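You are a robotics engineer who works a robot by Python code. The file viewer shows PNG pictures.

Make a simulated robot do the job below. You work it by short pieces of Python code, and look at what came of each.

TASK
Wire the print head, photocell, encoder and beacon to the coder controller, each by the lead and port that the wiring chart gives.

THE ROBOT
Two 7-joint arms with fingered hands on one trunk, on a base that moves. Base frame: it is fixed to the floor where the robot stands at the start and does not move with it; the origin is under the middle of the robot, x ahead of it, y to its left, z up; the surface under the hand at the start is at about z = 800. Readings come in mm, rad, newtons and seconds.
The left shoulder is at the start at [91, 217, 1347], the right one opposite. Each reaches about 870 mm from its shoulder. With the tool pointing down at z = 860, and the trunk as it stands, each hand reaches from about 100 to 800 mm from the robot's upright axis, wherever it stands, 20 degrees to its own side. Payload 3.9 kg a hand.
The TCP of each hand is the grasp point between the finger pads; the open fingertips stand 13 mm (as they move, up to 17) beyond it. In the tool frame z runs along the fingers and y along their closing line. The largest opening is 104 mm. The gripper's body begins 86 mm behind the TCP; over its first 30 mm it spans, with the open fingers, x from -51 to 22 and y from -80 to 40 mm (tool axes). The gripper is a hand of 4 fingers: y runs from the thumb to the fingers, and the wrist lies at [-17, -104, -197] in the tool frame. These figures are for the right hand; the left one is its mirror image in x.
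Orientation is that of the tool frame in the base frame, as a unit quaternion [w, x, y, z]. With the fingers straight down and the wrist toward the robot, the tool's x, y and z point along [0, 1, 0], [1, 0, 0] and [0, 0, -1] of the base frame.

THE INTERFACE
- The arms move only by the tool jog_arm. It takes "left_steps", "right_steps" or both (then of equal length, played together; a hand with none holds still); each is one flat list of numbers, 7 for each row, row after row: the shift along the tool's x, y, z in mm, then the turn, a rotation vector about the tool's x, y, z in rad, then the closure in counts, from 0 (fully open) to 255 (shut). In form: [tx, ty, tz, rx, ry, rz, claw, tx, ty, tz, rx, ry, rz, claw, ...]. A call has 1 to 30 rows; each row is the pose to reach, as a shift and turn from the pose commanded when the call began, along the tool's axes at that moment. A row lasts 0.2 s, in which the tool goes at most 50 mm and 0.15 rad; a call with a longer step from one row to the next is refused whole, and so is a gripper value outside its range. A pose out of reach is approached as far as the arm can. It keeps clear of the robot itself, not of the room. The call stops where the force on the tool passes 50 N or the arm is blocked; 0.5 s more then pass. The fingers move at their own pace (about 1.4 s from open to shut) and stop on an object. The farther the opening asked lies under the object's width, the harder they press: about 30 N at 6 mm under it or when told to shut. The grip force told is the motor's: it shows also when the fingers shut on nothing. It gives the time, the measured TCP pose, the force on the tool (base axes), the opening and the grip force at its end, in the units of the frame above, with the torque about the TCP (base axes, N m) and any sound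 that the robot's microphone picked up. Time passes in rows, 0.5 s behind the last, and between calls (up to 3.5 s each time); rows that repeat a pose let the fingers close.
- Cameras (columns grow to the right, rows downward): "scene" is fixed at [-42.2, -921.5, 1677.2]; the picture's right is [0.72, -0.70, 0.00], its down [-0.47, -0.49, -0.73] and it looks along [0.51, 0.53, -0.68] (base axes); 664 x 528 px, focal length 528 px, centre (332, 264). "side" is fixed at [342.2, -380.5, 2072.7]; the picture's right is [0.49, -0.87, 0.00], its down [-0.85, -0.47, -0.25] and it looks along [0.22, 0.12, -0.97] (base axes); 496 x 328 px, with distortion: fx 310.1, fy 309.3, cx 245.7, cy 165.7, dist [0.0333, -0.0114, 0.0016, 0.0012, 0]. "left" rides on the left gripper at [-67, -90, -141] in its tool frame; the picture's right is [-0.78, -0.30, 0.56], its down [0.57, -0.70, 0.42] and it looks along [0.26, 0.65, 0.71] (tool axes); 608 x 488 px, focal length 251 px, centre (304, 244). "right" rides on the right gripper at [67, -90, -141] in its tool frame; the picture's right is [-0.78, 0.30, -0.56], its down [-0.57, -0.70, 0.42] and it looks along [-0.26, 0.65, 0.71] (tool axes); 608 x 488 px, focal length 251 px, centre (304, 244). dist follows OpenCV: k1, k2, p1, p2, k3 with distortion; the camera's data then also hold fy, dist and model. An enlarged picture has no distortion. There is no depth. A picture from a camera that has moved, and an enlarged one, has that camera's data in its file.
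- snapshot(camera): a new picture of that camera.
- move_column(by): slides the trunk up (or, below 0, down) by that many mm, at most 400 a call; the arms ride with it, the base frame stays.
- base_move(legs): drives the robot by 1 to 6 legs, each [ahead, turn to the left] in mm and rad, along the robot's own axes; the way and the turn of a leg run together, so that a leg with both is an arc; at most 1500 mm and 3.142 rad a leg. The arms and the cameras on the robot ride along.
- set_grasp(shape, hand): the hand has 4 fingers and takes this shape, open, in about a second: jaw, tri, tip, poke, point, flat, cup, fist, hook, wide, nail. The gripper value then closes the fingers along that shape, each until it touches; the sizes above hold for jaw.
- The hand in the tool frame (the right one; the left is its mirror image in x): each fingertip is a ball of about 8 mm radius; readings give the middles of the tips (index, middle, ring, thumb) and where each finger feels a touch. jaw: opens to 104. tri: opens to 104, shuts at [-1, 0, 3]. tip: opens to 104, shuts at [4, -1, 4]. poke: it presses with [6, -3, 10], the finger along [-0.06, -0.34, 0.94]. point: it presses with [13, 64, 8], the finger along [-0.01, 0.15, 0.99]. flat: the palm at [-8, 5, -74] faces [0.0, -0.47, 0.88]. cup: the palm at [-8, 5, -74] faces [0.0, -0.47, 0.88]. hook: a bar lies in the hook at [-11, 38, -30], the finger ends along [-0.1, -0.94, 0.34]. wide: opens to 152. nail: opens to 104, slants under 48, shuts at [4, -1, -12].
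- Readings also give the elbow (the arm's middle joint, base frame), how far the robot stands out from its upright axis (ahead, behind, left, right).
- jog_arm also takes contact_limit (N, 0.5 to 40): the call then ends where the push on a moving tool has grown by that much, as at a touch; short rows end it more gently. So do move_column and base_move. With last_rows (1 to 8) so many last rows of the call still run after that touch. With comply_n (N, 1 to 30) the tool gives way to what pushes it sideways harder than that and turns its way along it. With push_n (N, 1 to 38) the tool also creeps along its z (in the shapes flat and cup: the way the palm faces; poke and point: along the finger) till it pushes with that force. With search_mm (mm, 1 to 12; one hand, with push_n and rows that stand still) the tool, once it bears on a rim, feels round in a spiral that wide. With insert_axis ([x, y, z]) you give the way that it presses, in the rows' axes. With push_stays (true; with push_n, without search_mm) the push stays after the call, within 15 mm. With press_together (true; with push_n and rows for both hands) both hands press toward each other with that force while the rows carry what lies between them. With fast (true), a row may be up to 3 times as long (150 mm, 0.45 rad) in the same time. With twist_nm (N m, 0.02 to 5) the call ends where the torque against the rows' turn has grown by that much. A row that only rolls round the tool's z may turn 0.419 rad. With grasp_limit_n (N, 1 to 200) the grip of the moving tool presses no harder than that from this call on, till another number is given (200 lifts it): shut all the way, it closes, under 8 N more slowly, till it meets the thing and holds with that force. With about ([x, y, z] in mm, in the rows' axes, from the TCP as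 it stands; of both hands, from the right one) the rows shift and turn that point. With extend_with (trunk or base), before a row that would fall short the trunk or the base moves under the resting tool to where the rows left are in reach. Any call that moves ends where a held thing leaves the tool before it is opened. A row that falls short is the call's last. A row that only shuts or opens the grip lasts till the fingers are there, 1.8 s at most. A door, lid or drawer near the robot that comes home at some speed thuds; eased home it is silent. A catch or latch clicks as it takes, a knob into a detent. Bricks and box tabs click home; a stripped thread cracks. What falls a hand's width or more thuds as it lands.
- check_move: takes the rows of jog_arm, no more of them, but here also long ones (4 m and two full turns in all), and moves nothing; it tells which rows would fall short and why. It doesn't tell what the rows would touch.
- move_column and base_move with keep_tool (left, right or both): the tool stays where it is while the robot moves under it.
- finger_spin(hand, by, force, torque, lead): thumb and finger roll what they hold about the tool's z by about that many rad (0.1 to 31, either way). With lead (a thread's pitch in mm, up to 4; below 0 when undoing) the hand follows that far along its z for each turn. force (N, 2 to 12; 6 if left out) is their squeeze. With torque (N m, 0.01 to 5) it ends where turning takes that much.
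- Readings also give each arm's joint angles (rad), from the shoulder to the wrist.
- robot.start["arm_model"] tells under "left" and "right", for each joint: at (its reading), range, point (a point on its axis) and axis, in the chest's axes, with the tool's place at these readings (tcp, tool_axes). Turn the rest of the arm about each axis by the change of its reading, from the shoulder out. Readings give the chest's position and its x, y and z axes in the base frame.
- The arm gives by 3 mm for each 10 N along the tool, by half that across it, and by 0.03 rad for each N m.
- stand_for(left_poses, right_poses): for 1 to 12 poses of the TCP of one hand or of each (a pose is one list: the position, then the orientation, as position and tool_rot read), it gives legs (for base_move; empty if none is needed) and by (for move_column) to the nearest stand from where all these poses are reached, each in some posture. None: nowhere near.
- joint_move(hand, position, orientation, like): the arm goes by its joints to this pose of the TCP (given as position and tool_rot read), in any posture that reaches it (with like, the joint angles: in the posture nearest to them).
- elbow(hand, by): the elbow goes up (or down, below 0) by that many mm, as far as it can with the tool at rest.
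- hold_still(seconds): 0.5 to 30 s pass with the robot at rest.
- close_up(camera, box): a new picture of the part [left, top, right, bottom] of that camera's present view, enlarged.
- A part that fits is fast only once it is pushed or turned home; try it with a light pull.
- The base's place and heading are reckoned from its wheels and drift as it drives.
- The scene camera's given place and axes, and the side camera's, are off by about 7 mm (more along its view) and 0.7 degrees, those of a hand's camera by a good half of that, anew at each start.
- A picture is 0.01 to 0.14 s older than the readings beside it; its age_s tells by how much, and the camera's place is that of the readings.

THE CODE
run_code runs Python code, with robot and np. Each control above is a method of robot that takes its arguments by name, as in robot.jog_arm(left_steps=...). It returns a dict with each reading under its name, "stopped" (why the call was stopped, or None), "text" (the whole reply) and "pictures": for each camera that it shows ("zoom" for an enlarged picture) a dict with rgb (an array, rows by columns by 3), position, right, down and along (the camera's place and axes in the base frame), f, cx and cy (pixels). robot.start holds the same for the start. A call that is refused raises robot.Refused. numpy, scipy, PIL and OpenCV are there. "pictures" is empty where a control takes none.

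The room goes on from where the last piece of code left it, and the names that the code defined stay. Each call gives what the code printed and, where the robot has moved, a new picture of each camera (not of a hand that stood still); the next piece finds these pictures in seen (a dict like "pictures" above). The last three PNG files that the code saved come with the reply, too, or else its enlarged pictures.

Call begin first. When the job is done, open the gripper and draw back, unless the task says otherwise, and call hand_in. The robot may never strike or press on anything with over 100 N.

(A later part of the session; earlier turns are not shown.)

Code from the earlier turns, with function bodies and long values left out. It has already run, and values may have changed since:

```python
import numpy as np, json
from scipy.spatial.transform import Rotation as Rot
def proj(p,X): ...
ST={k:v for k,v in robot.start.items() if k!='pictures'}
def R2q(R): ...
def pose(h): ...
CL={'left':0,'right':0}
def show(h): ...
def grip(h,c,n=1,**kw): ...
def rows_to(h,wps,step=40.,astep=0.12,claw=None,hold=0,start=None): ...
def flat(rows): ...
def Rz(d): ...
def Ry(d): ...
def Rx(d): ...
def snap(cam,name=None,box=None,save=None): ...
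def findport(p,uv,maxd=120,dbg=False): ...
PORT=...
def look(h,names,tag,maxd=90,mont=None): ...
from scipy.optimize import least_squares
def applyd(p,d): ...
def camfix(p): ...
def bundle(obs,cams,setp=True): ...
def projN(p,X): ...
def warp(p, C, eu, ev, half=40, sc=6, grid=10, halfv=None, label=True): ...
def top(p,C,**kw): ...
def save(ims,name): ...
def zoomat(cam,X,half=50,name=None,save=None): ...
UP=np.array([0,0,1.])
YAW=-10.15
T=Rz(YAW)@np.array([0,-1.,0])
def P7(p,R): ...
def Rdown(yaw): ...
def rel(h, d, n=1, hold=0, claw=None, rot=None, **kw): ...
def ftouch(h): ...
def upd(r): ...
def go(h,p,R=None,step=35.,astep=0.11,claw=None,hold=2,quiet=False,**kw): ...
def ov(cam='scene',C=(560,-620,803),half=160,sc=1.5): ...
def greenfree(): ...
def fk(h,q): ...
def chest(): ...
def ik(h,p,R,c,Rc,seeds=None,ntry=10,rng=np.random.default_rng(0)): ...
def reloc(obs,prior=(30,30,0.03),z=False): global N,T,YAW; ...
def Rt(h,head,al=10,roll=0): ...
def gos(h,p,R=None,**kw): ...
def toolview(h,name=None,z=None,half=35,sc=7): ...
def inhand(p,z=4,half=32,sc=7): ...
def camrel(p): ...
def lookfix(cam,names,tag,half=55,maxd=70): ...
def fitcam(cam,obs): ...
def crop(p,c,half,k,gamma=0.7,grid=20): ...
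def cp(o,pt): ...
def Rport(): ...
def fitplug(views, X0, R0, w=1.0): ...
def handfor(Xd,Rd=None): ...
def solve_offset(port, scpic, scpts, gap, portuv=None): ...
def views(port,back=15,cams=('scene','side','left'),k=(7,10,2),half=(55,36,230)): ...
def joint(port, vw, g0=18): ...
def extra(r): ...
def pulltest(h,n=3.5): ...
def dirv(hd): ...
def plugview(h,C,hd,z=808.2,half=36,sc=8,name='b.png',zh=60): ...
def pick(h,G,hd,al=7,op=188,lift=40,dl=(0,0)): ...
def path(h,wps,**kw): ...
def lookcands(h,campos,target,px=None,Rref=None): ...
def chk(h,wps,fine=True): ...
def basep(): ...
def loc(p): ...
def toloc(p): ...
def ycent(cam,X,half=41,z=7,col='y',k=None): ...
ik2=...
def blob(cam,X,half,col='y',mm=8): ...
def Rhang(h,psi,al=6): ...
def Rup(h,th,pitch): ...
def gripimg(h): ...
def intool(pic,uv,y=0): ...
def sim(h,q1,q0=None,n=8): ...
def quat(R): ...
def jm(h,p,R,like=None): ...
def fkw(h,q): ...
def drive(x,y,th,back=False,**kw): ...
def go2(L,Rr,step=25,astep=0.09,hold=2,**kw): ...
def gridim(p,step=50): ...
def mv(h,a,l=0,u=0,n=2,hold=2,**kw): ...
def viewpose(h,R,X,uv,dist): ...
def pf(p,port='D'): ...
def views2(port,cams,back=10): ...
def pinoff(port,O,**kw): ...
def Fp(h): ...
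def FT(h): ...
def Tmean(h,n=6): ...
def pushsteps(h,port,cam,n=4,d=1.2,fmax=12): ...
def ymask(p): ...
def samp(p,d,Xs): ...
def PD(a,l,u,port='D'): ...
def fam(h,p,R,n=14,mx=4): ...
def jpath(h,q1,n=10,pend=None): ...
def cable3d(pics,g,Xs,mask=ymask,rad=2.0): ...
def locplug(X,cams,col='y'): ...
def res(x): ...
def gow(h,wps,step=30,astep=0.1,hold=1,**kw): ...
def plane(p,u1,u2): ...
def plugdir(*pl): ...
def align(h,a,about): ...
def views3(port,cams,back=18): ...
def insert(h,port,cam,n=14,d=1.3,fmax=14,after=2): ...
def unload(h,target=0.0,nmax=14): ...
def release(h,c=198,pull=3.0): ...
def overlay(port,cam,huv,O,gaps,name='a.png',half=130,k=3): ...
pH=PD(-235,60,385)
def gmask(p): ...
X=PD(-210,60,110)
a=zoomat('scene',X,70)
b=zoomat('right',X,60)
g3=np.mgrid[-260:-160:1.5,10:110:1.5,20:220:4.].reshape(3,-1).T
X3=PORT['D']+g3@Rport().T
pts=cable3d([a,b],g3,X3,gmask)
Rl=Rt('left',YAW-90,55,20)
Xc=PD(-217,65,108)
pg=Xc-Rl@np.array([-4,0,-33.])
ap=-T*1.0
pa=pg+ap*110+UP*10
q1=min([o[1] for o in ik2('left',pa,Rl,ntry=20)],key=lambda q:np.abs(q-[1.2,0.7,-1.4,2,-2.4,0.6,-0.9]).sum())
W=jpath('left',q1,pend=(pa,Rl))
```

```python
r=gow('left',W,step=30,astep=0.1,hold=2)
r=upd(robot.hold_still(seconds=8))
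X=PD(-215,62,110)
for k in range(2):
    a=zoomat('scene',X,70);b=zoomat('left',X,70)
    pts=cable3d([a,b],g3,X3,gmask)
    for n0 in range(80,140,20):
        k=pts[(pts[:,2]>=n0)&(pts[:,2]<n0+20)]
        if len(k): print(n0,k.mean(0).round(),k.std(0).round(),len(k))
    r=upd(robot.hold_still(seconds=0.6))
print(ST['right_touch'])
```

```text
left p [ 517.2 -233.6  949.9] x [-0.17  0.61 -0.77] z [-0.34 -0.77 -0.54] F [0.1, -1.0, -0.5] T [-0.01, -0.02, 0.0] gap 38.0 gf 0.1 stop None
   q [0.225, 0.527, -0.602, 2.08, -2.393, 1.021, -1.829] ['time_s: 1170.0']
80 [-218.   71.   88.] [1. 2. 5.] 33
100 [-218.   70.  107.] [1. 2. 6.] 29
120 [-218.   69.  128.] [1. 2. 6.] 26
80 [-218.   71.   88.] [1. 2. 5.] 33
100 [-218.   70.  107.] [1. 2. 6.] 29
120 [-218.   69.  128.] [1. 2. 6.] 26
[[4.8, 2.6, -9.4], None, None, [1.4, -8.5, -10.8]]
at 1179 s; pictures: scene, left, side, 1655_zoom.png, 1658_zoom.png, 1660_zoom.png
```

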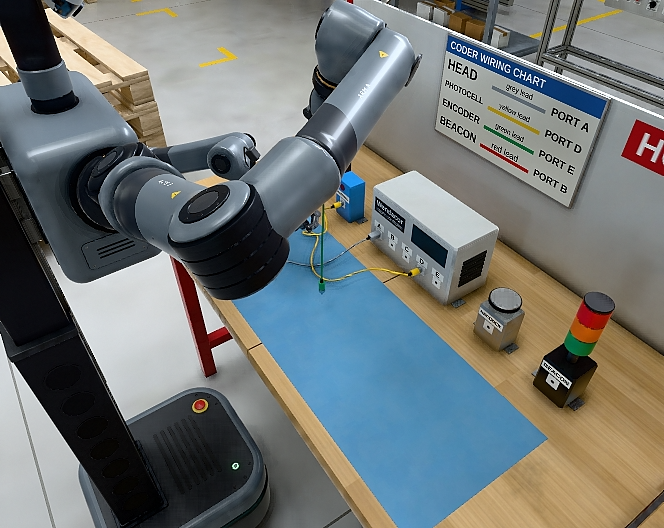

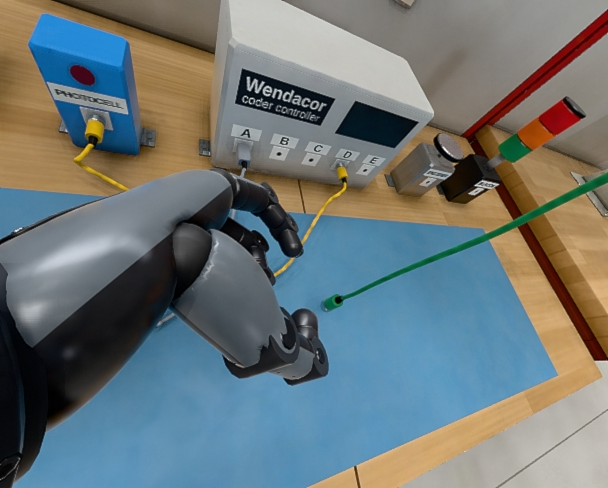

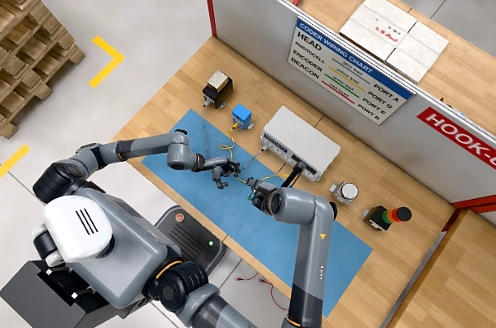

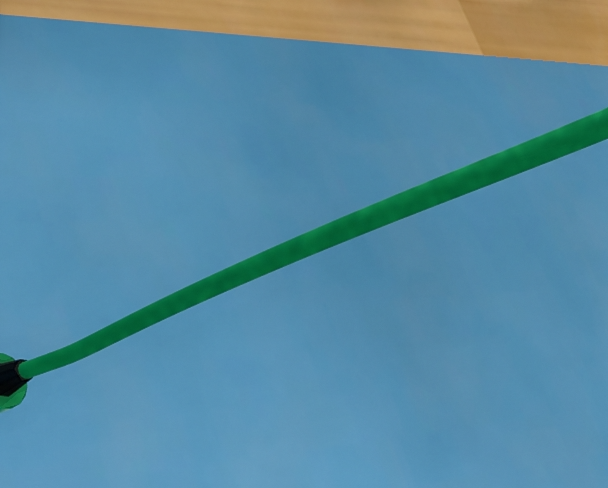

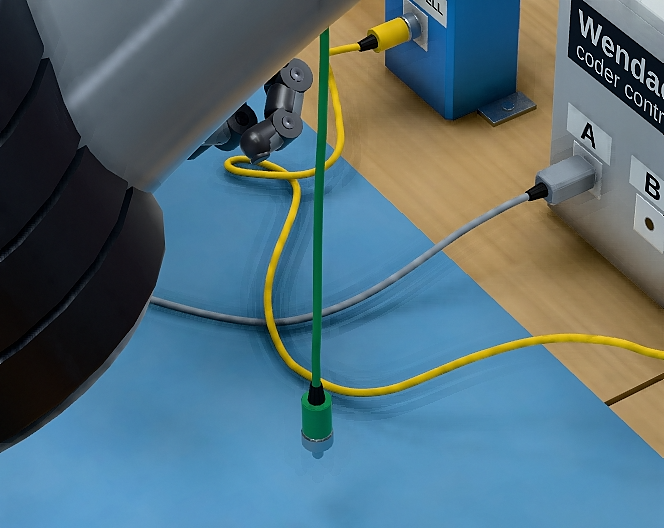

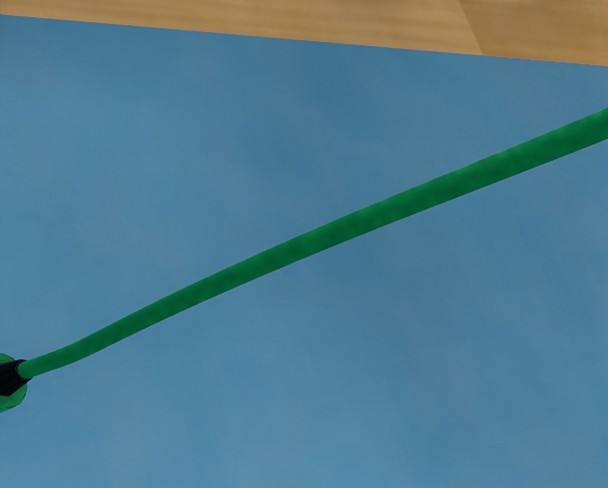

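```python
Xc=PD(-218,70,108);pg=Xc-Rl@np.array([-4,0,-32.])
r=gos('left',pg,Rl,step=20,hold=1)
r=grip('left',255,n=2,grasp_limit_n=4);show('left');print(ST['left_fingertips'],ST['right_touch'])
l=snap('left',None,[224,200,384,328]);save([l['rgb']],'a.png')
print(pf(pose('right')[0]),np.linalg.norm(pose('right')[0]-Xc))
```

```text
left p [ 497.4 -337.6  938.6] x [-0.18  0.62 -0.77] z [-0.34 -0.77 -0.54] F [0.5, 0.0, 0.3] T [0.01, 0.01, 0.02] gap 38.0 gf 0.1 stop None
left p [ 497.4 -337.4  938.5] x [-0.18  0.62 -0.77] z [-0.34 -0.77 -0.54] F [0.3, 0.0, -1.0] T [0.01, 0.03, 0.01] gap 0.1 gf 3.5 stop None
[[-7.6, 2.6, -11.5], [10.7, -4.1, -46.0], [30.2, -7.5, -53.7], [-0.4, -7.4, -10.9]] [[5.0, 3.4, -10.1], None, None, [1.0, -9.0, -10.5]]
[-235.   60.  383.] 275.83281504420586
at 1184 s; pictures: scene, left, side, a.png
```

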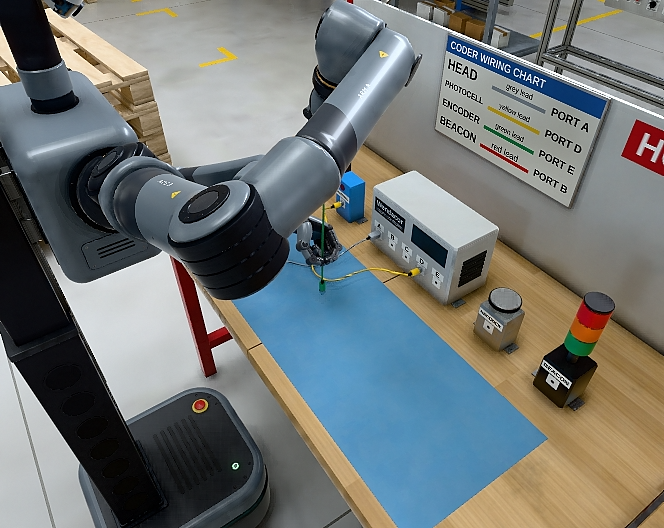

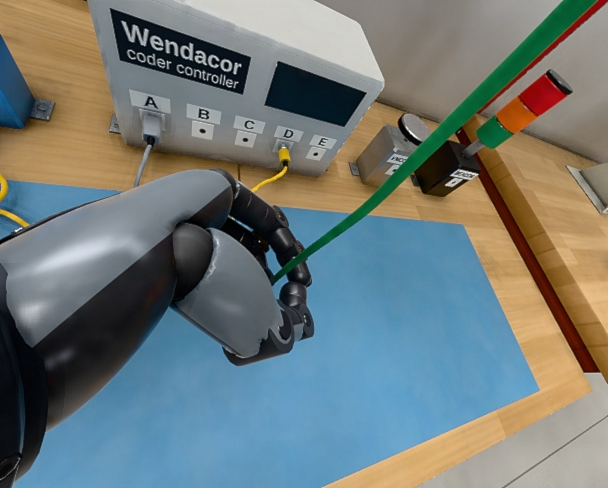

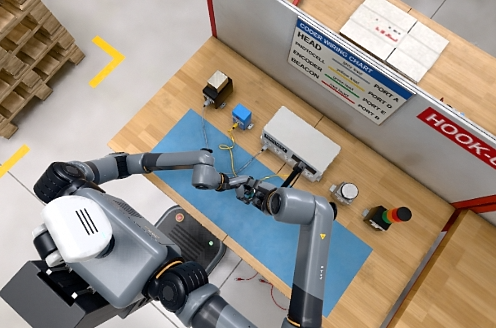

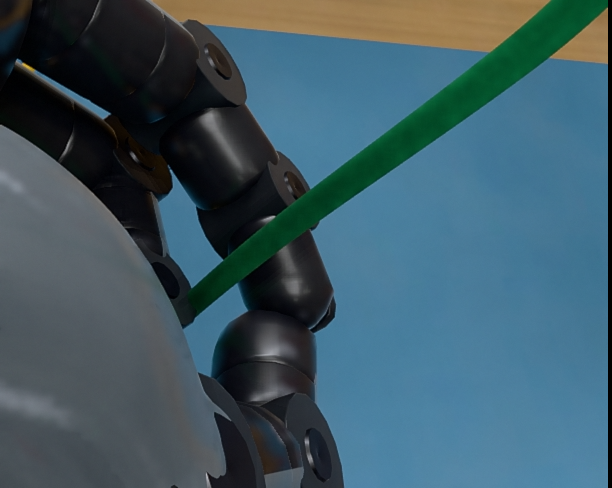

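```python
def gow2(WL,WR,step=15,astep=0.06,hold=2,check=True,**kw):
    # dense simultaneous waypoints
    P={'left':[pose('left')]+list(WL),'right':[pose('right')]+list(WR)};D={'left':[],'right':[]}
    for i in range(len(WL)):
        n=1
        for h in P:
            (pa,Ra),(pb,Rb)=P[h][i],P[h][i+1]
            n=max(n,int(np.ceil(np.linalg.norm(pb-pa)/step)),int(np.ceil(np.linalg.norm(Rot.from_matrix(Ra.T@Rb).as_rotvec())/astep)))
        for h in P:
            (pa,Ra),(pb,Rb)=P[h][i],P[h][i+1];rv=Rot.from_matrix(Ra.T@Rb).as_rotvec()
            D[h]+=[(pa+(pb-pa)*k/n,Ra@Rot.from_rotvec(rv*k/n).as_matrix()) for k in range(1,n+1)]
    for h in D: D[h]+=[D[h][-1]]*hold
    m=int(np.ceil(len(D['left'])/28));sz=int(np.ceil(len(D['left'])/m))
    for j in range(m):
        out={}
        for h in D:
            p0,R0=pose(h);out[h+'_steps']=flat([list(R0.T@(p-p0))+list(Rot.from_matrix(R0.T@R).as_rotvec())+[CL[h]] for p,R in D[h][j*sz:(j+1)*sz]])
        if check:
            t=robot.check_move(**out)['text']
            if not t.startswith('every'): raise RuntimeError(str(j)+t[:400])
        r=upd(robot.jog_arm(**out,**kw))
        if r['stopped']: break
    show('left');show('right');print(extra(r));return r
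WL=[];WR=[]
for s in np.linspace(0,1,10)[1:]:
    ph=np.radians(130*s);c=np.array([-218,70-25*s,108+200*s]);R=Rt('left',YAW-90,55-15*s,20)
    WL.append((PD(*c)-R@np.array([-4,0,-32+8*s]),R))
    rad=276-12*s
    WR.append((PD(c[0]-17,c[1]-10*(1-s)-rad*np.sin(ph),c[2]+rad*np.cos(ph)),Rt('right',-8-10*s,0,58-28*s)))
print(chk('left',WL),chk('right',WR))
r=gow2(WL,WR,step=18)
print(ST['right_touch'])
```

```text
every row is in reach every row is in reach
left p [ 494.8 -349.8 1138.6] x [-0.08  0.79 -0.61] z [-0.37 -0.59 -0.72] F [0.2, -0.9, -1.1] T [0.01, -0.01, -0.03] gap 0.1 gf 3.7 stop None
right p [ 453.3 -533.6  989.1] x [ 0.95 -0.31 -0.  ] z [ 0.15  0.48 -0.86] F [-0.1, -0.2, 0.3] T [-0.01, 0.02, -0.02] gap 7.5 gf 2.8 stop None
['time_s: 1192.5']
[[5.4, 2.5, -9.3], None, None, [2.0, -9.2, -11.6]]
at 1193 s; pictures: scene, right, left, side
```

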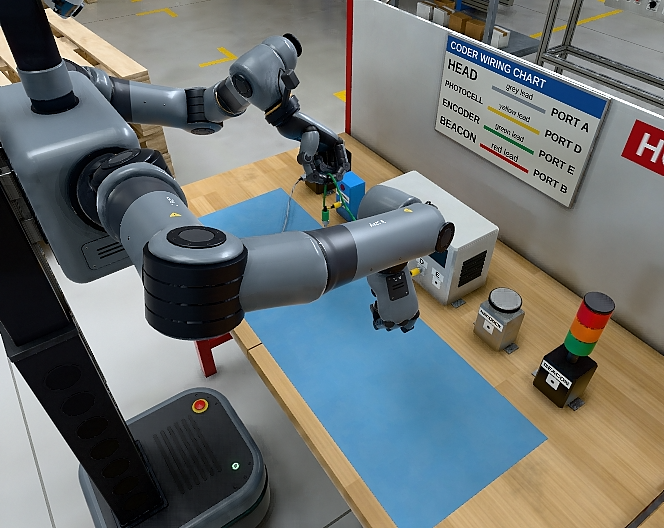

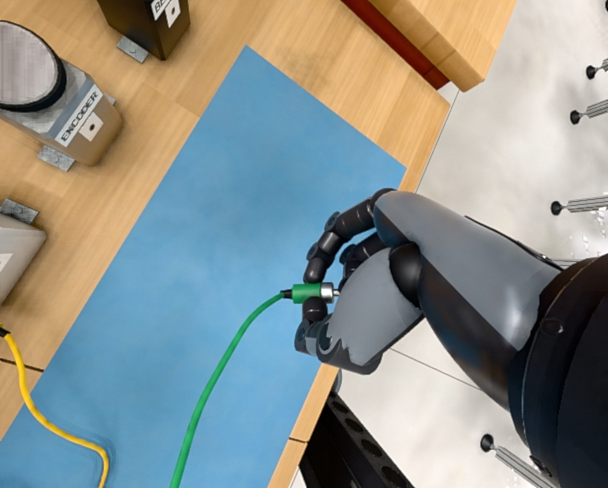

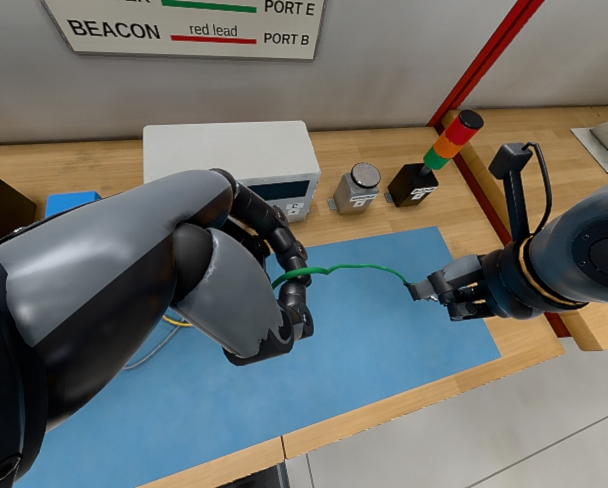

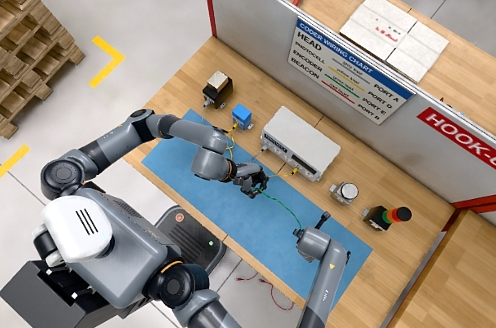

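```python
Rl=Rt('left',YAW-90,45,20)
WL=[(PD(-215,55,365)-Rl@np.array([-4,0,-24.]),Rl)];WR=[(PD(-235,-25,115),Rt('right',-15,0,40))]
r=gow2(WL,WR,step=15)
r=grip('right',60,n=3);show('right')
r=mv('right',-10,-60,30,n=4,hold=1)
r=upd(robot.set_grasp(shape='tri',hand='right'));CL['right']=0
r=grip('right',170,n=1,grasp_limit_n=15)
```

```text
left p [ 499.9 -343.4 1197.7] x [-0.11  0.74 -0.66] z [-0.37 -0.65 -0.67] F [0.1, 0.3, 0.1] T [-0.01, 0.01, -0.02] gap 0.1 gf 4.4 stop None
right p [ 473.  -405.7  967. ] x [ 0.97 -0.26  0.  ] z [ 0.17  0.62 -0.77] F [-0.1, 0.1, 0.1] T [0.0, 0.01, 0.01] gap 7.5 gf 2.9 stop None
['time_s: 1198.8']
right p [ 473.1 -405.7  967. ] x [ 0.97 -0.26  0.  ] z [ 0.17  0.62 -0.77] F [0.3, 0.2, -0.4] T [-0.05, -0.01, 0.02] gap 80.5 gf 0.1 stop None
right p [ 455.4 -463.5  995.3] x [ 0.97 -0.26  0.  ] z [ 0.17  0.62 -0.77] F [0.1, 1.3, -0.4] T [-0.01, 0.02, 0.01] gap 80.5 gf 0.0 stop None
at 1206 s; pictures: scene, right, left, side
```

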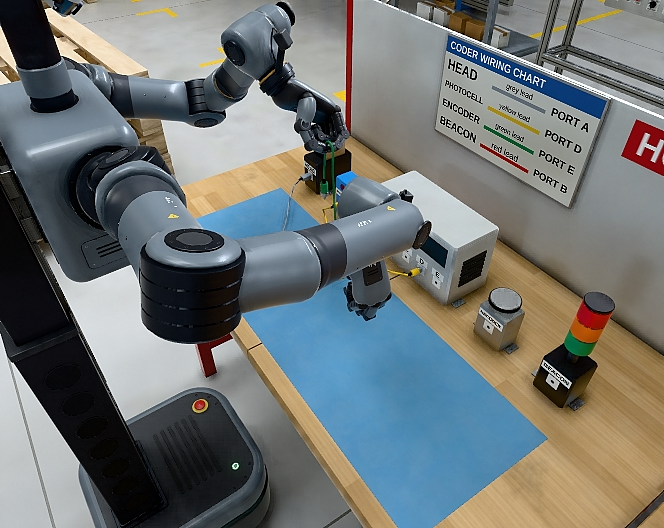

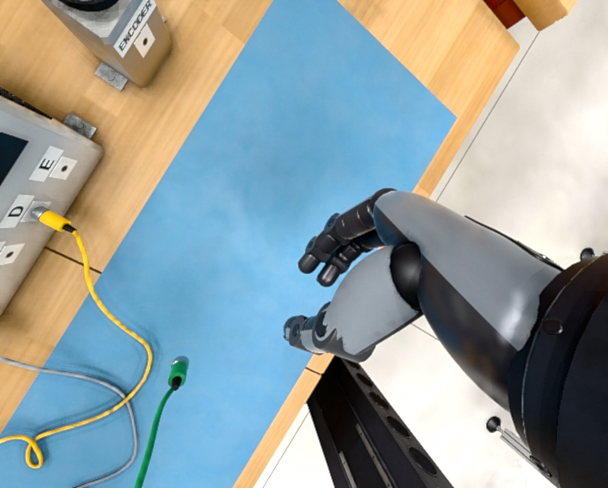

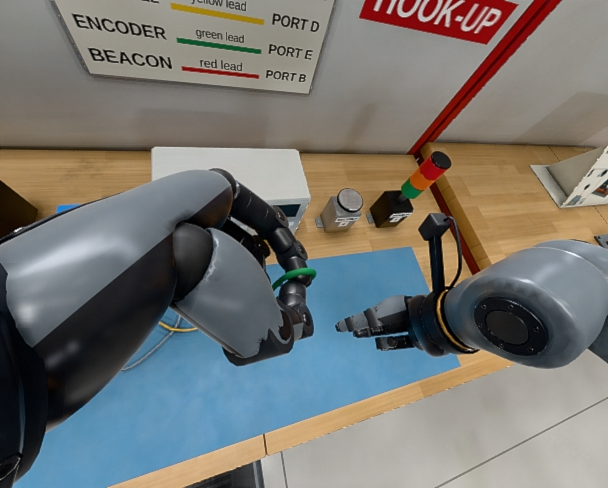

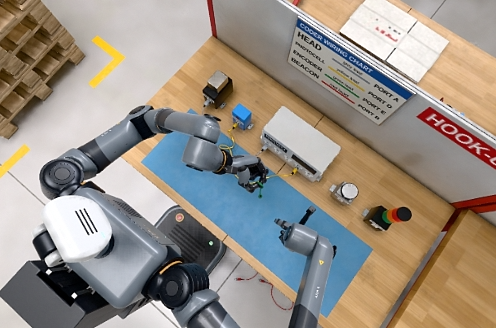

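```python
PSI=YAW+55;Rh=Rhang('right',PSI,13);pw=PD(-215,40,70)-dirv(PSI)*95
sol=[o[1] for o in ik2('right',pw,Rh,ntry=24)]
q1=min(sol,key=lambda q:np.abs(q-[0.3,1.4,-1.,2,-0.3,0.8,-0.6]).sum());print(q1,ST['right_joint angles'])
W=jpath('right',q1,pend=(pw,Rh));print([pf(w[0]).tolist() for w in W]);t=chk('right',W);print(t)
```

```text
[-0.    1.63 -0.95  1.72 -0.1   1.34 -0.8 ] [1.798, 2.087, -2.103, 2.107, -1.429, 1.215, -1.218]
[[-256.0, -80.0, 136.0], [-265.0, -71.0, 127.0], [-273.0, -60.0, 119.0], [-278.0, -47.0, 112.0], [-281.0, -34.0, 105.0], [-281.0, -24.0, 99.0], [-280.0, -17.0, 92.0], [-277.0, -16.0, 86.0], [-273.0, -22.0, 79.0], [-269.0, -38.0, 70.0]]
every row is in reach
at 1210 s; pictures: scene, side
```

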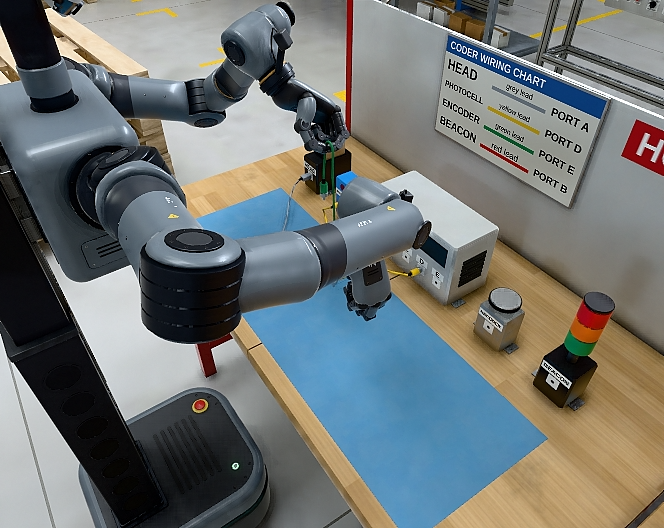

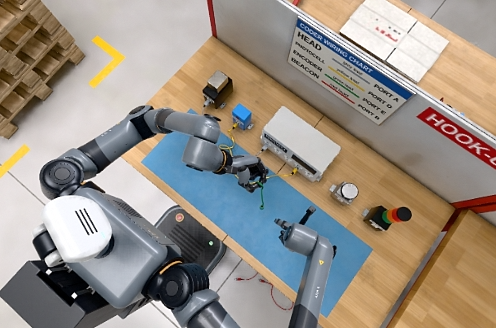

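```python
r=upd(robot.hold_still(seconds=22))
r=gow('right',W,step=30,astep=0.1,hold=2)
Xb=PD(-215,40,65)
for i in range(3):
    Xb,ps=locplug(Xb,['side','right'],'g');r=upd(robot.hold_still(seconds=0.7))
save([ps[0]['rgb'],ps[1]['rgb'][80:408]],'a.png')
```

```text
right p [ 438.  -411.2  921.5] x [-0.16 -0.16 -0.97] z [ 0.69  0.69 -0.23] F [-0.1, 0.2, -0.1] T [0.01, 0.0, 0.0] gap 34.5 gf 0.0 stop None
   q [1.005, 1.702, -2.135, 1.784, 0.112, 1.339, -1.031] ['time_s: 1240.8']
plug [ 510.41 -354.16  943.75] [-210.   32.   93.] res [-0. -0.]
plug [ 510.47 -354.17  943.68] [-210.   32.   93.] res [-0. -0.]
plug [ 510.44 -354.15  943.67] [-210.   32.   93.] res [0. 0.]
at 1245 s; pictures: scene, right, side, a.png
```

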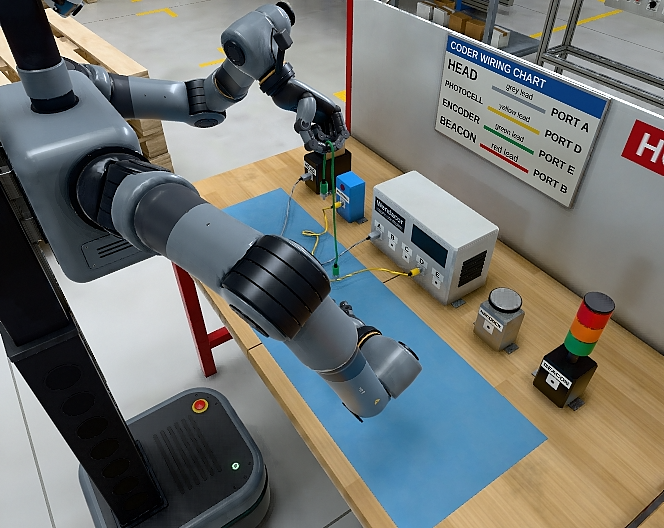

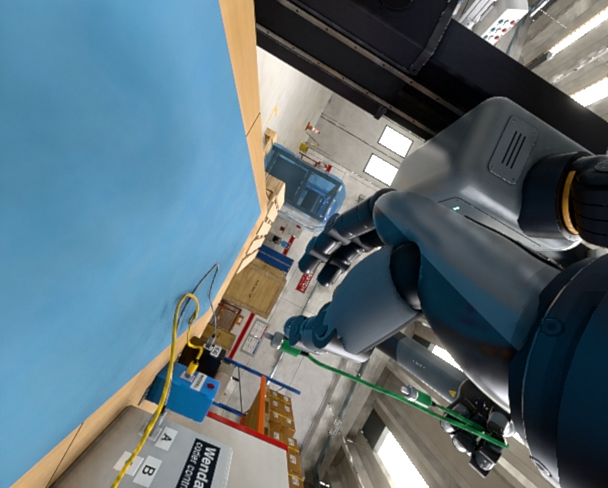

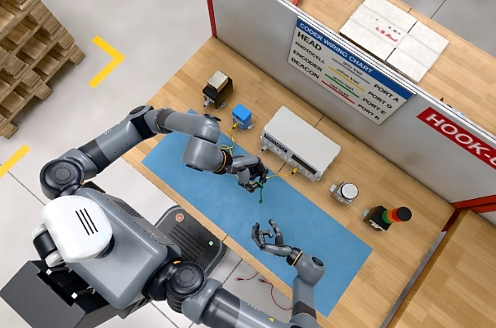

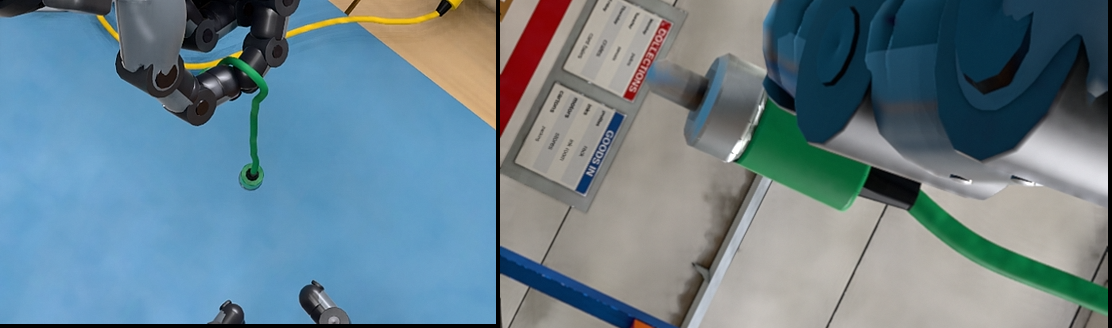

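```python
u,pS=blob('scene',Xb,40,'g')
def trip(obs,X0):
    def res(x): return np.concatenate([(proj(camfix(p),x+np.array(d))-u)/p['f']*np.linalg.norm(x-p['position']) for p,u,d in obs])
    s=least_squares(res,X0);print('X',s.x,pf(s.x),'res',s.fun.round(1));return s.x
Xb=trip([(pS,u,(0,0,0)),(ps[0],np.array([252,177.]),(0,0,9.5)),(ps[1],np.array([663-500,73+80.]),(0,0,-24.2))],Xb)
tb=np.array([-2.0,0,2.0]);pg=Xb-Rh@tb
r=gos('right',pg-dirv(PSI)*30,Rh,step=15,hold=2)
r=gos('right',pg-dirv(PSI)*4,Rh,step=6,hold=3)
def topview(X,half=60,k=5):
    s=zoomat('side',X,41);im,o=crop(s,proj(camfix(s),X),half,k,grid=500);return im
gr=gripimg('right');save([topview(Xb)],'a.png');save([gridim(gr)],'b.png')
```

```text
X [ 503.83 -359.92  939.3 ] [-215.   25.   89.] res [-0.7 -0.4  1.  -0.  -0.2 -0.3]
right p [ 481.4 -382.7  938.6] x [-0.16 -0.16 -0.97] z [ 0.69  0.69 -0.23] F [0.0, -0.5, 0.5] T [0.01, -0.01, -0.01] gap 34.5 gf 0.0 stop None
right p [ 499.6 -366.2  938.1] x [-0.16 -0.16 -0.97] z [ 0.69  0.68 -0.23] F [0.0, -0.8, -0.9] T [0.02, -0.01, -0.02] gap 34.5 gf 0.1 stop None
at 1251 s; pictures: scene, right, side, a.png, b.png
```

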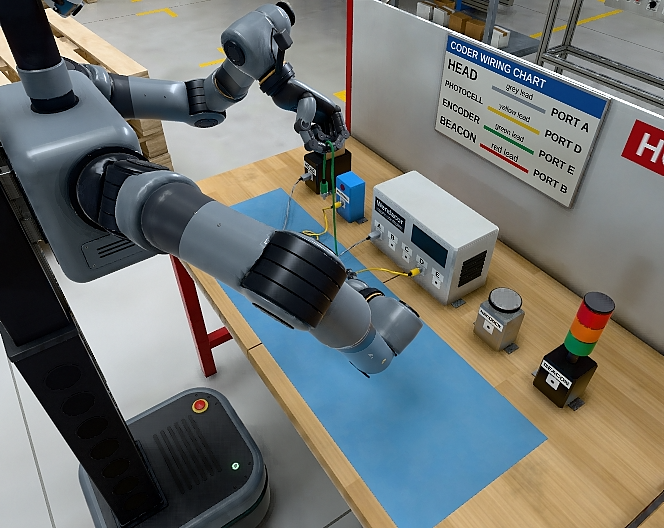

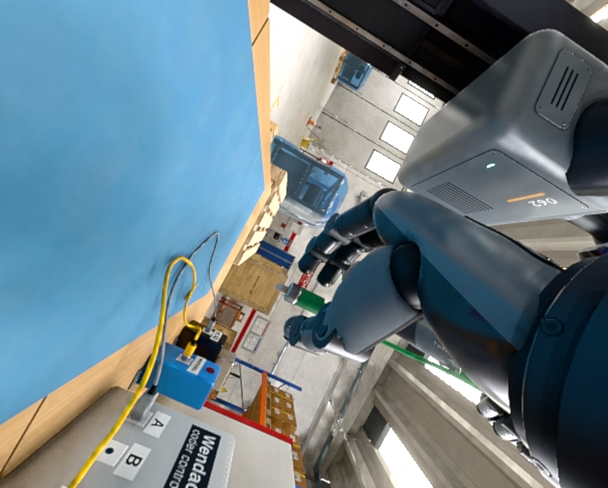

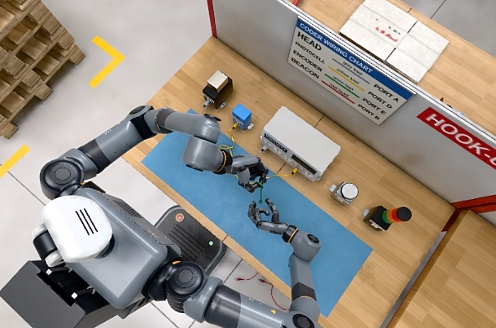

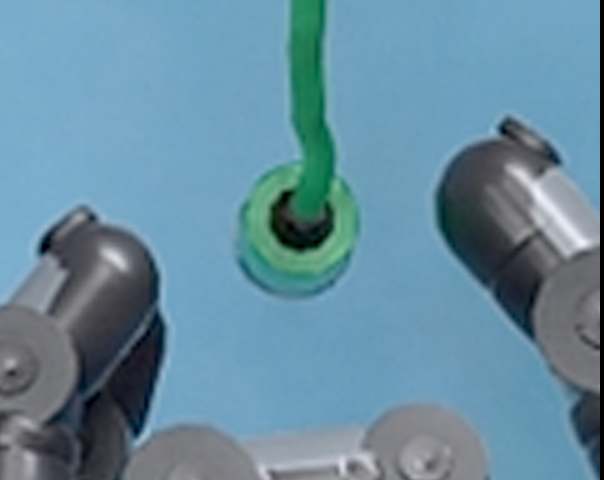

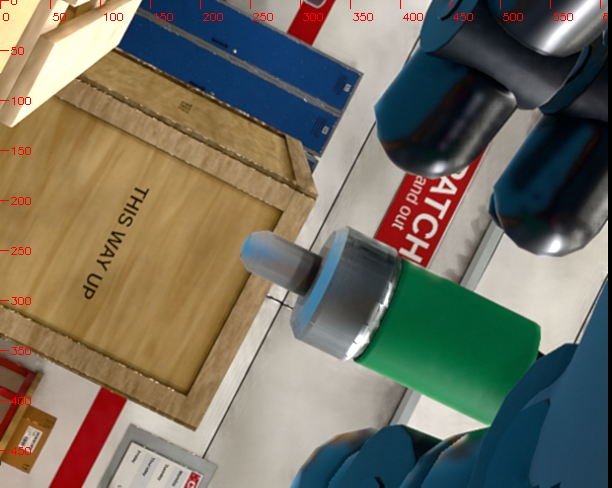

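```python
cf=intool(gr,(320,286),-1.3);print(cf,intool(gr,(265,255),-1.3))
p,R=pose('right')
r=rel('right',R@np.array([cf[0]-15.5,-1.0,4.2]),n=3,hold=3)
i0=topview(Xb)
r=grip('right',255,n=4,grasp_limit_n=15);show('right');print(ST['right_fingertips'],ST['right_touch'])
gr=gripimg('right');save([i0,topview(Xb)],'a.png');save([gridim(gr)],'b.png')
```

```text
[13.72 -1.3   8.86] [21.34 -1.3   9.84]
right p [ 503.5 -363.9  938.2] x [-0.16 -0.16 -0.97] z [ 0.7   0.68 -0.23] F [0.0, -0.6, -0.4] T [0.0, 0.01, 0.0] gap 34.5 gf 0.1 stop None
    right_mean force: [0.15, 0.22, -0.3]
right p [ 503.5 -363.9  938.1] x [-0.16 -0.16 -0.97] z [ 0.7   0.68 -0.23] F [0.3, 0.2, 0.5] T [0.01, 0.0, 0.0] gap 9.9 gf 15.1 stop None
[[8.0, 10.6, 3.3], [-10.9, 12.2, 2.6], [-29.8, -6.2, -63.4], [0.0, -14.3, 2.4]] [[7.3, 6.1, 5.1], [-10.8, 6.5, 1.3], None, [-0.4, -8.2, 1.6]]
at 1257 s; pictures: scene, right, side, a.png, b.png
```

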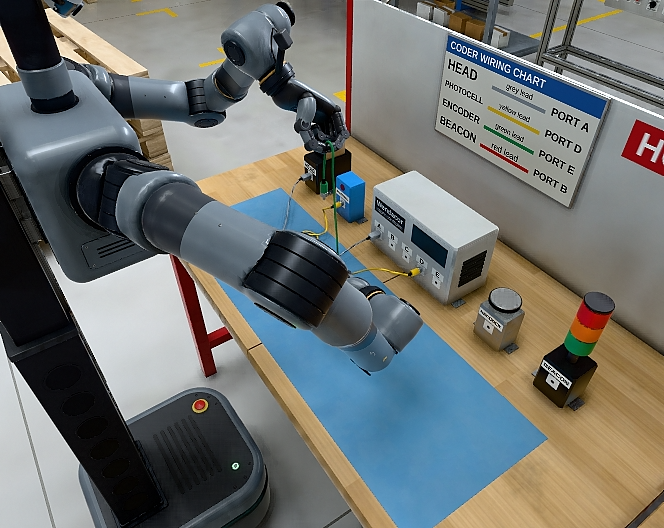

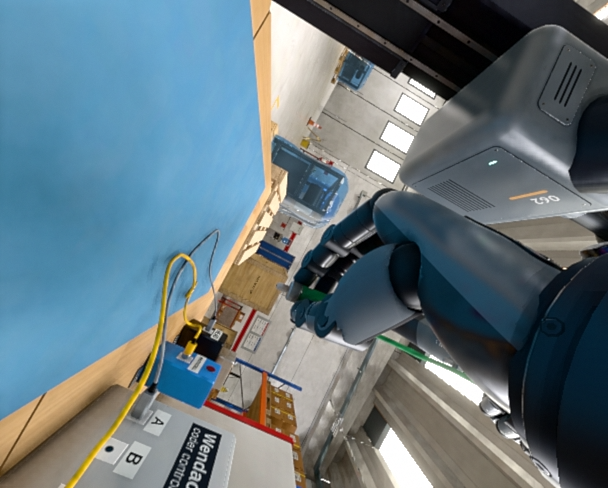

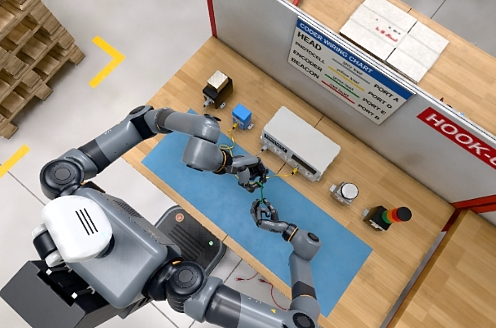

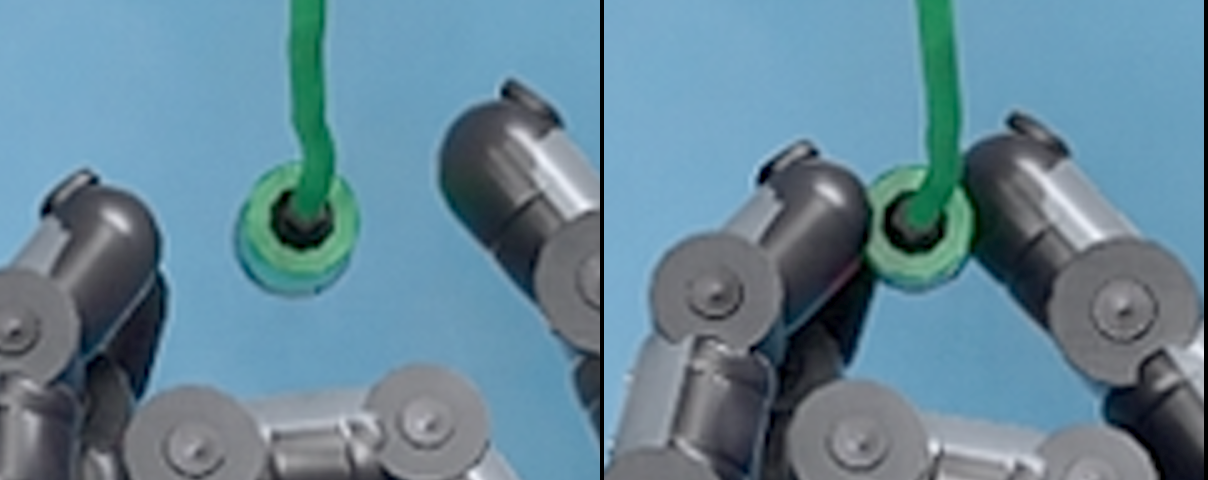

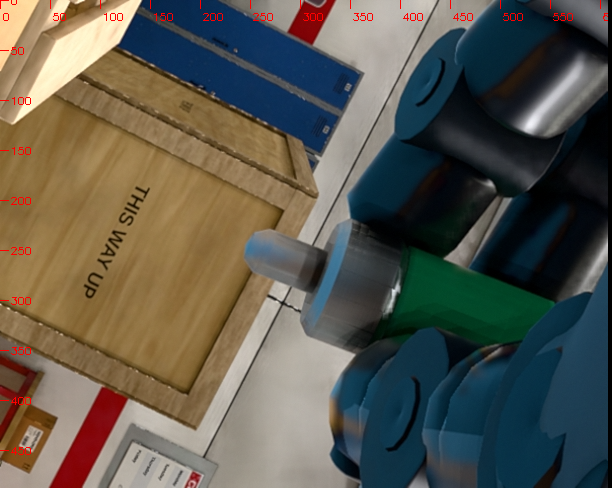

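```python
def PE(a,l,u): return PD(a,l,u,'E')
Rr=Rt('right',YAW,16,45);pr_=PE(-125,0,40)
q1=min([o[1] for o in ik2('right',pr_,Rr,ntry=16)],key=lambda q:np.abs(q-[0.9,1.4,-1.3,1.6,-1.3,1.0,-1.1]).sum());print(q1,ST['right_joint angles'],ST['left_joint angles'])
WR=jpath('right',q1,n=8,pend=(pr_,Rr));print([pf(w[0],'E').tolist() for w in WR]);print(chk('right',WR))
p0,R0=pose('left');print(pf(p0,'E'))
Rv=Rup('left',YAW-55,28);pv=PE(-150,165,135)
rv=Rot.from_matrix(R0.T@Rv).as_rotvec()
WL=[(p0+(pv-p0)*s,R0@Rot.from_rotvec(rv*s).as_matrix()) for s in np.linspace(0,1,9)[1:]]
print(chk('left',WL+[(PE(-110,170,110),Rv)]))
print([round(np.linalg.norm((a[0]+a[1]@np.array([-4,0,-22.]))-(b[0]+b[1]@np.array([-24,0,-4.])))) for a,b in zip(WL,WR)])
```

```text
[ 0.38  1.5  -0.72  1.78 -1.66  0.98 -1.01] [1.063, 1.611, -2.044, 1.834, 0.173, 1.196, -0.916] [1.148, 0.23, -0.559, 1.831, -2.22, 1.635, -1.419]
[[-229.0, 93.0, 83.0], [-239.0, 103.0, 74.0], [-241.0, 104.0, 62.0], [-235.0, 97.0, 49.0], [-219.0, 82.0, 38.0], [-194.0, 61.0, 31.0], [-162.0, 34.0, 31.0], [-125.0, 0.0, 40.0]]
every row is in reach
[-220.   93.  348.]
every row is in reach
[236, 224, 216, 210, 203, 196, 194, 206]
at 1259 s; pictures: scene, side
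```

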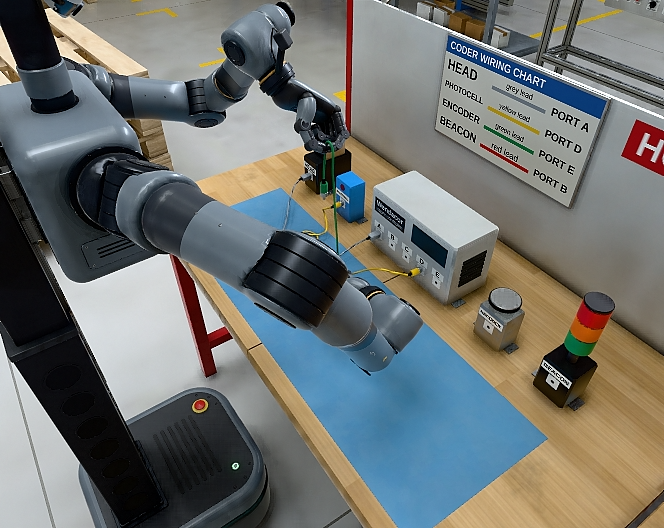

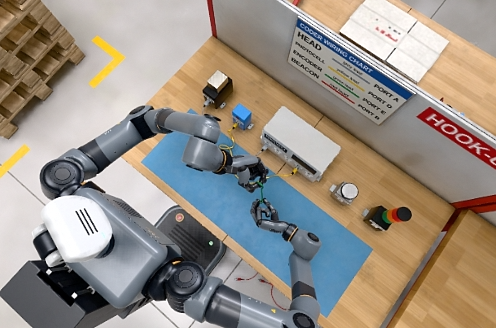

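```python
WR=[(p+T*40*np.sin(np.pi*(i+1)/8),R) for i,(p,R) in enumerate(WR)]
r=gow2(WL,WR,step=20,astep=0.09)
tr0=np.array([23,-1,9.])
r=gow2([(PE(-112,168,112),Rv)],[(PE(-48,0,0)-Rr@tr0,Rr)],step=12,hold=3)
print(ST['right_touch'])
l=zoomat('left',PE(-50,0,0),50,'left');gr=gripimg('right')
im,ol=crop(l,(304,244),200,2,grid=50);save([im],'a.png');save([gridim(gr)],'b.png');print(ol)
```

```text
left p [ 582.4 -282.4  984. ] x [ 0.91  0.42 -0.  ] z [ 0.2  -0.43 -0.88] F [0.4, -0.6, 0.2] T [-0.01, 0.02, 0.02] gap 0.1 gf 3.6 stop None
right p [ 579.6 -450.7  888.3] x [ 0.92 -0.36  0.19] z [ 0.39  0.63 -0.67] F [-1.0, 0.6, -0.4] T [-0.02, 0.01, 0.0] gap 10.4 gf 15.1 stop None
['time_s: 1266.9']
left p [ 621.1 -289.8  963.4] x [0.91 0.42 0.01] z [ 0.2  -0.42 -0.89] F [0.3, -0.1, 0.2] T [-0.05, 0.05, 0.0] gap 0.1 gf 4.0 stop None
right p [ 628.3 -461.5  854.6] x [ 0.91 -0.36  0.2 ] z [ 0.39  0.62 -0.68] F [-0.4, 0.1, 1.0] T [0.0, 0.0, 0.0] gap 10.4 gf 14.8 stop None
['time_s: 1268.9']
[[6.4, 5.9, 4.6], [-10.8, 6.6, 1.9], None, [0.2, -7.8, 1.9]]
(104, 84, 2)
at 1269 s; pictures: scene, right, left, side, a.png, b.png
```

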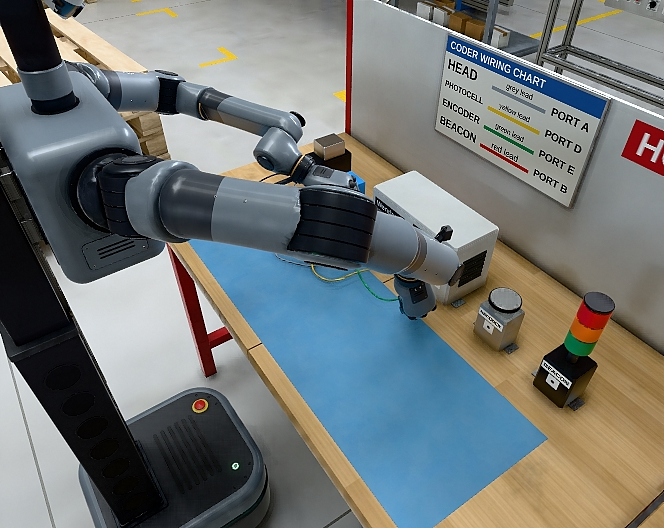

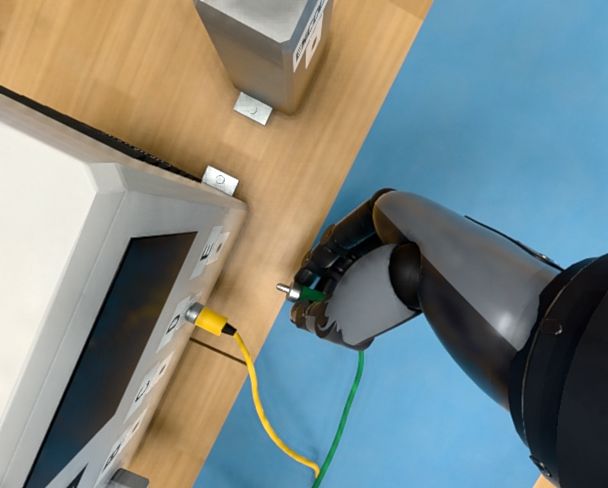

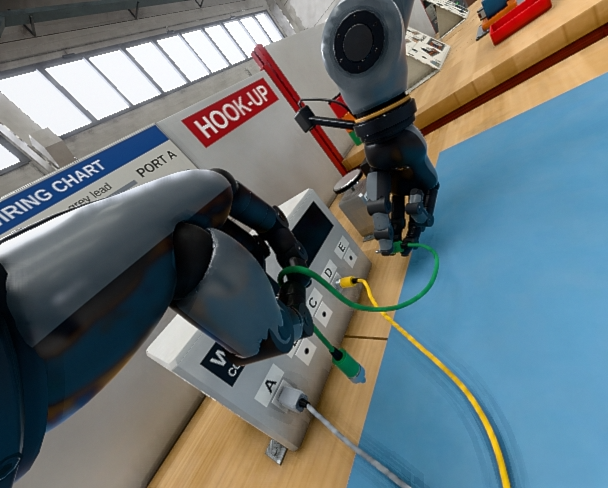

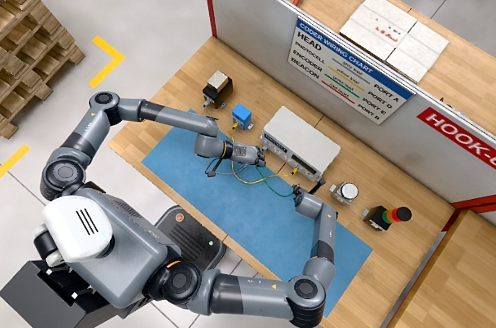

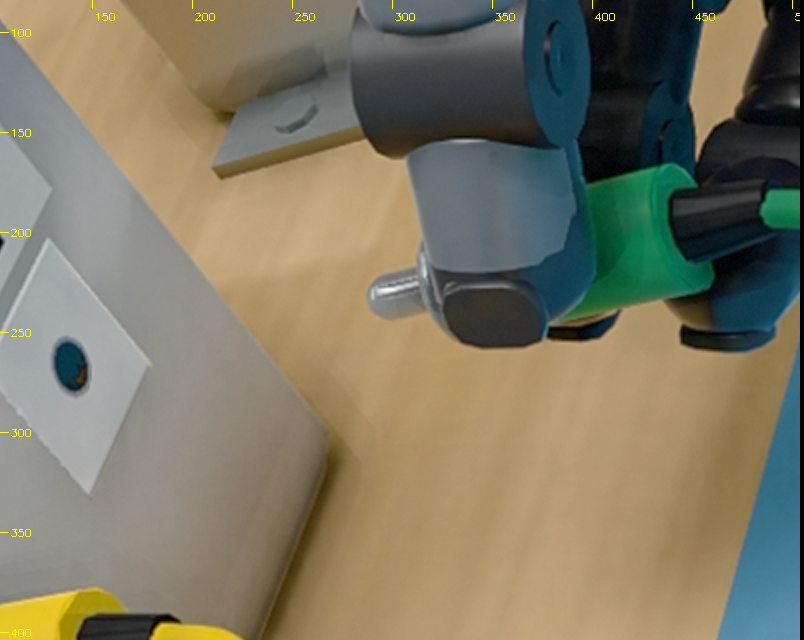

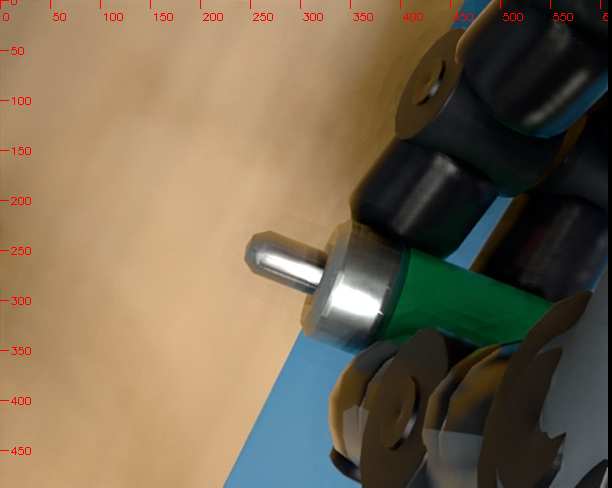

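```python
a=plugdir(plane(l,cp(ol,(390,297)),cp(ol,(682,228))),plane(gr,(267,254),(524,352)))
print('in tool',pose('right')[1].T@Rport()@a)
r=align('right',a,[23,-2,9])
r=mv('right',14,n=3,hold=3)
O=views3('E',('left','right'))
```

```text
dir (ahead,left,up) [1.   0.06 0.06] deg left,up [3.4 3.1]
in tool [ 0.96 -0.08  0.28]
right p [ 629.  -461.2  854.7] x [ 0.9  -0.42  0.14] z [ 0.39  0.6  -0.7 ] F [-0.5, 0.1, -0.7] T [0.03, 0.02, 0.02] gap 10.3 gf 14.6 stop None
    right_mean force: [-0.18, 0.25, -0.26]
    right_touch: [[7.3, 5.9, 3.8], [-10.6, 5.8, 2.5], -, [0.2, -7.4, 2.0]]
right p [ 643.6 -462.8  854.3] x [ 0.9  -0.42  0.14] z [ 0.39  0.6  -0.7 ] F [-0.2, -1.1, -0.8] T [0.03, 0.02, -0.01] gap 10.3 gf 15.1 stop None
    right_mean force: [0.14, 0.23, 0.16]
    right_touch: [[7.1, 5.3, 3.7], [-11.8, 5.7, 2.5], -, [1.1, -7.9, 1.5]]
{'left': (172, 141, 3), 'right': (0, 0, 1.5)}
at 1274 s; pictures: scene, right, side, a.png, b.png
```

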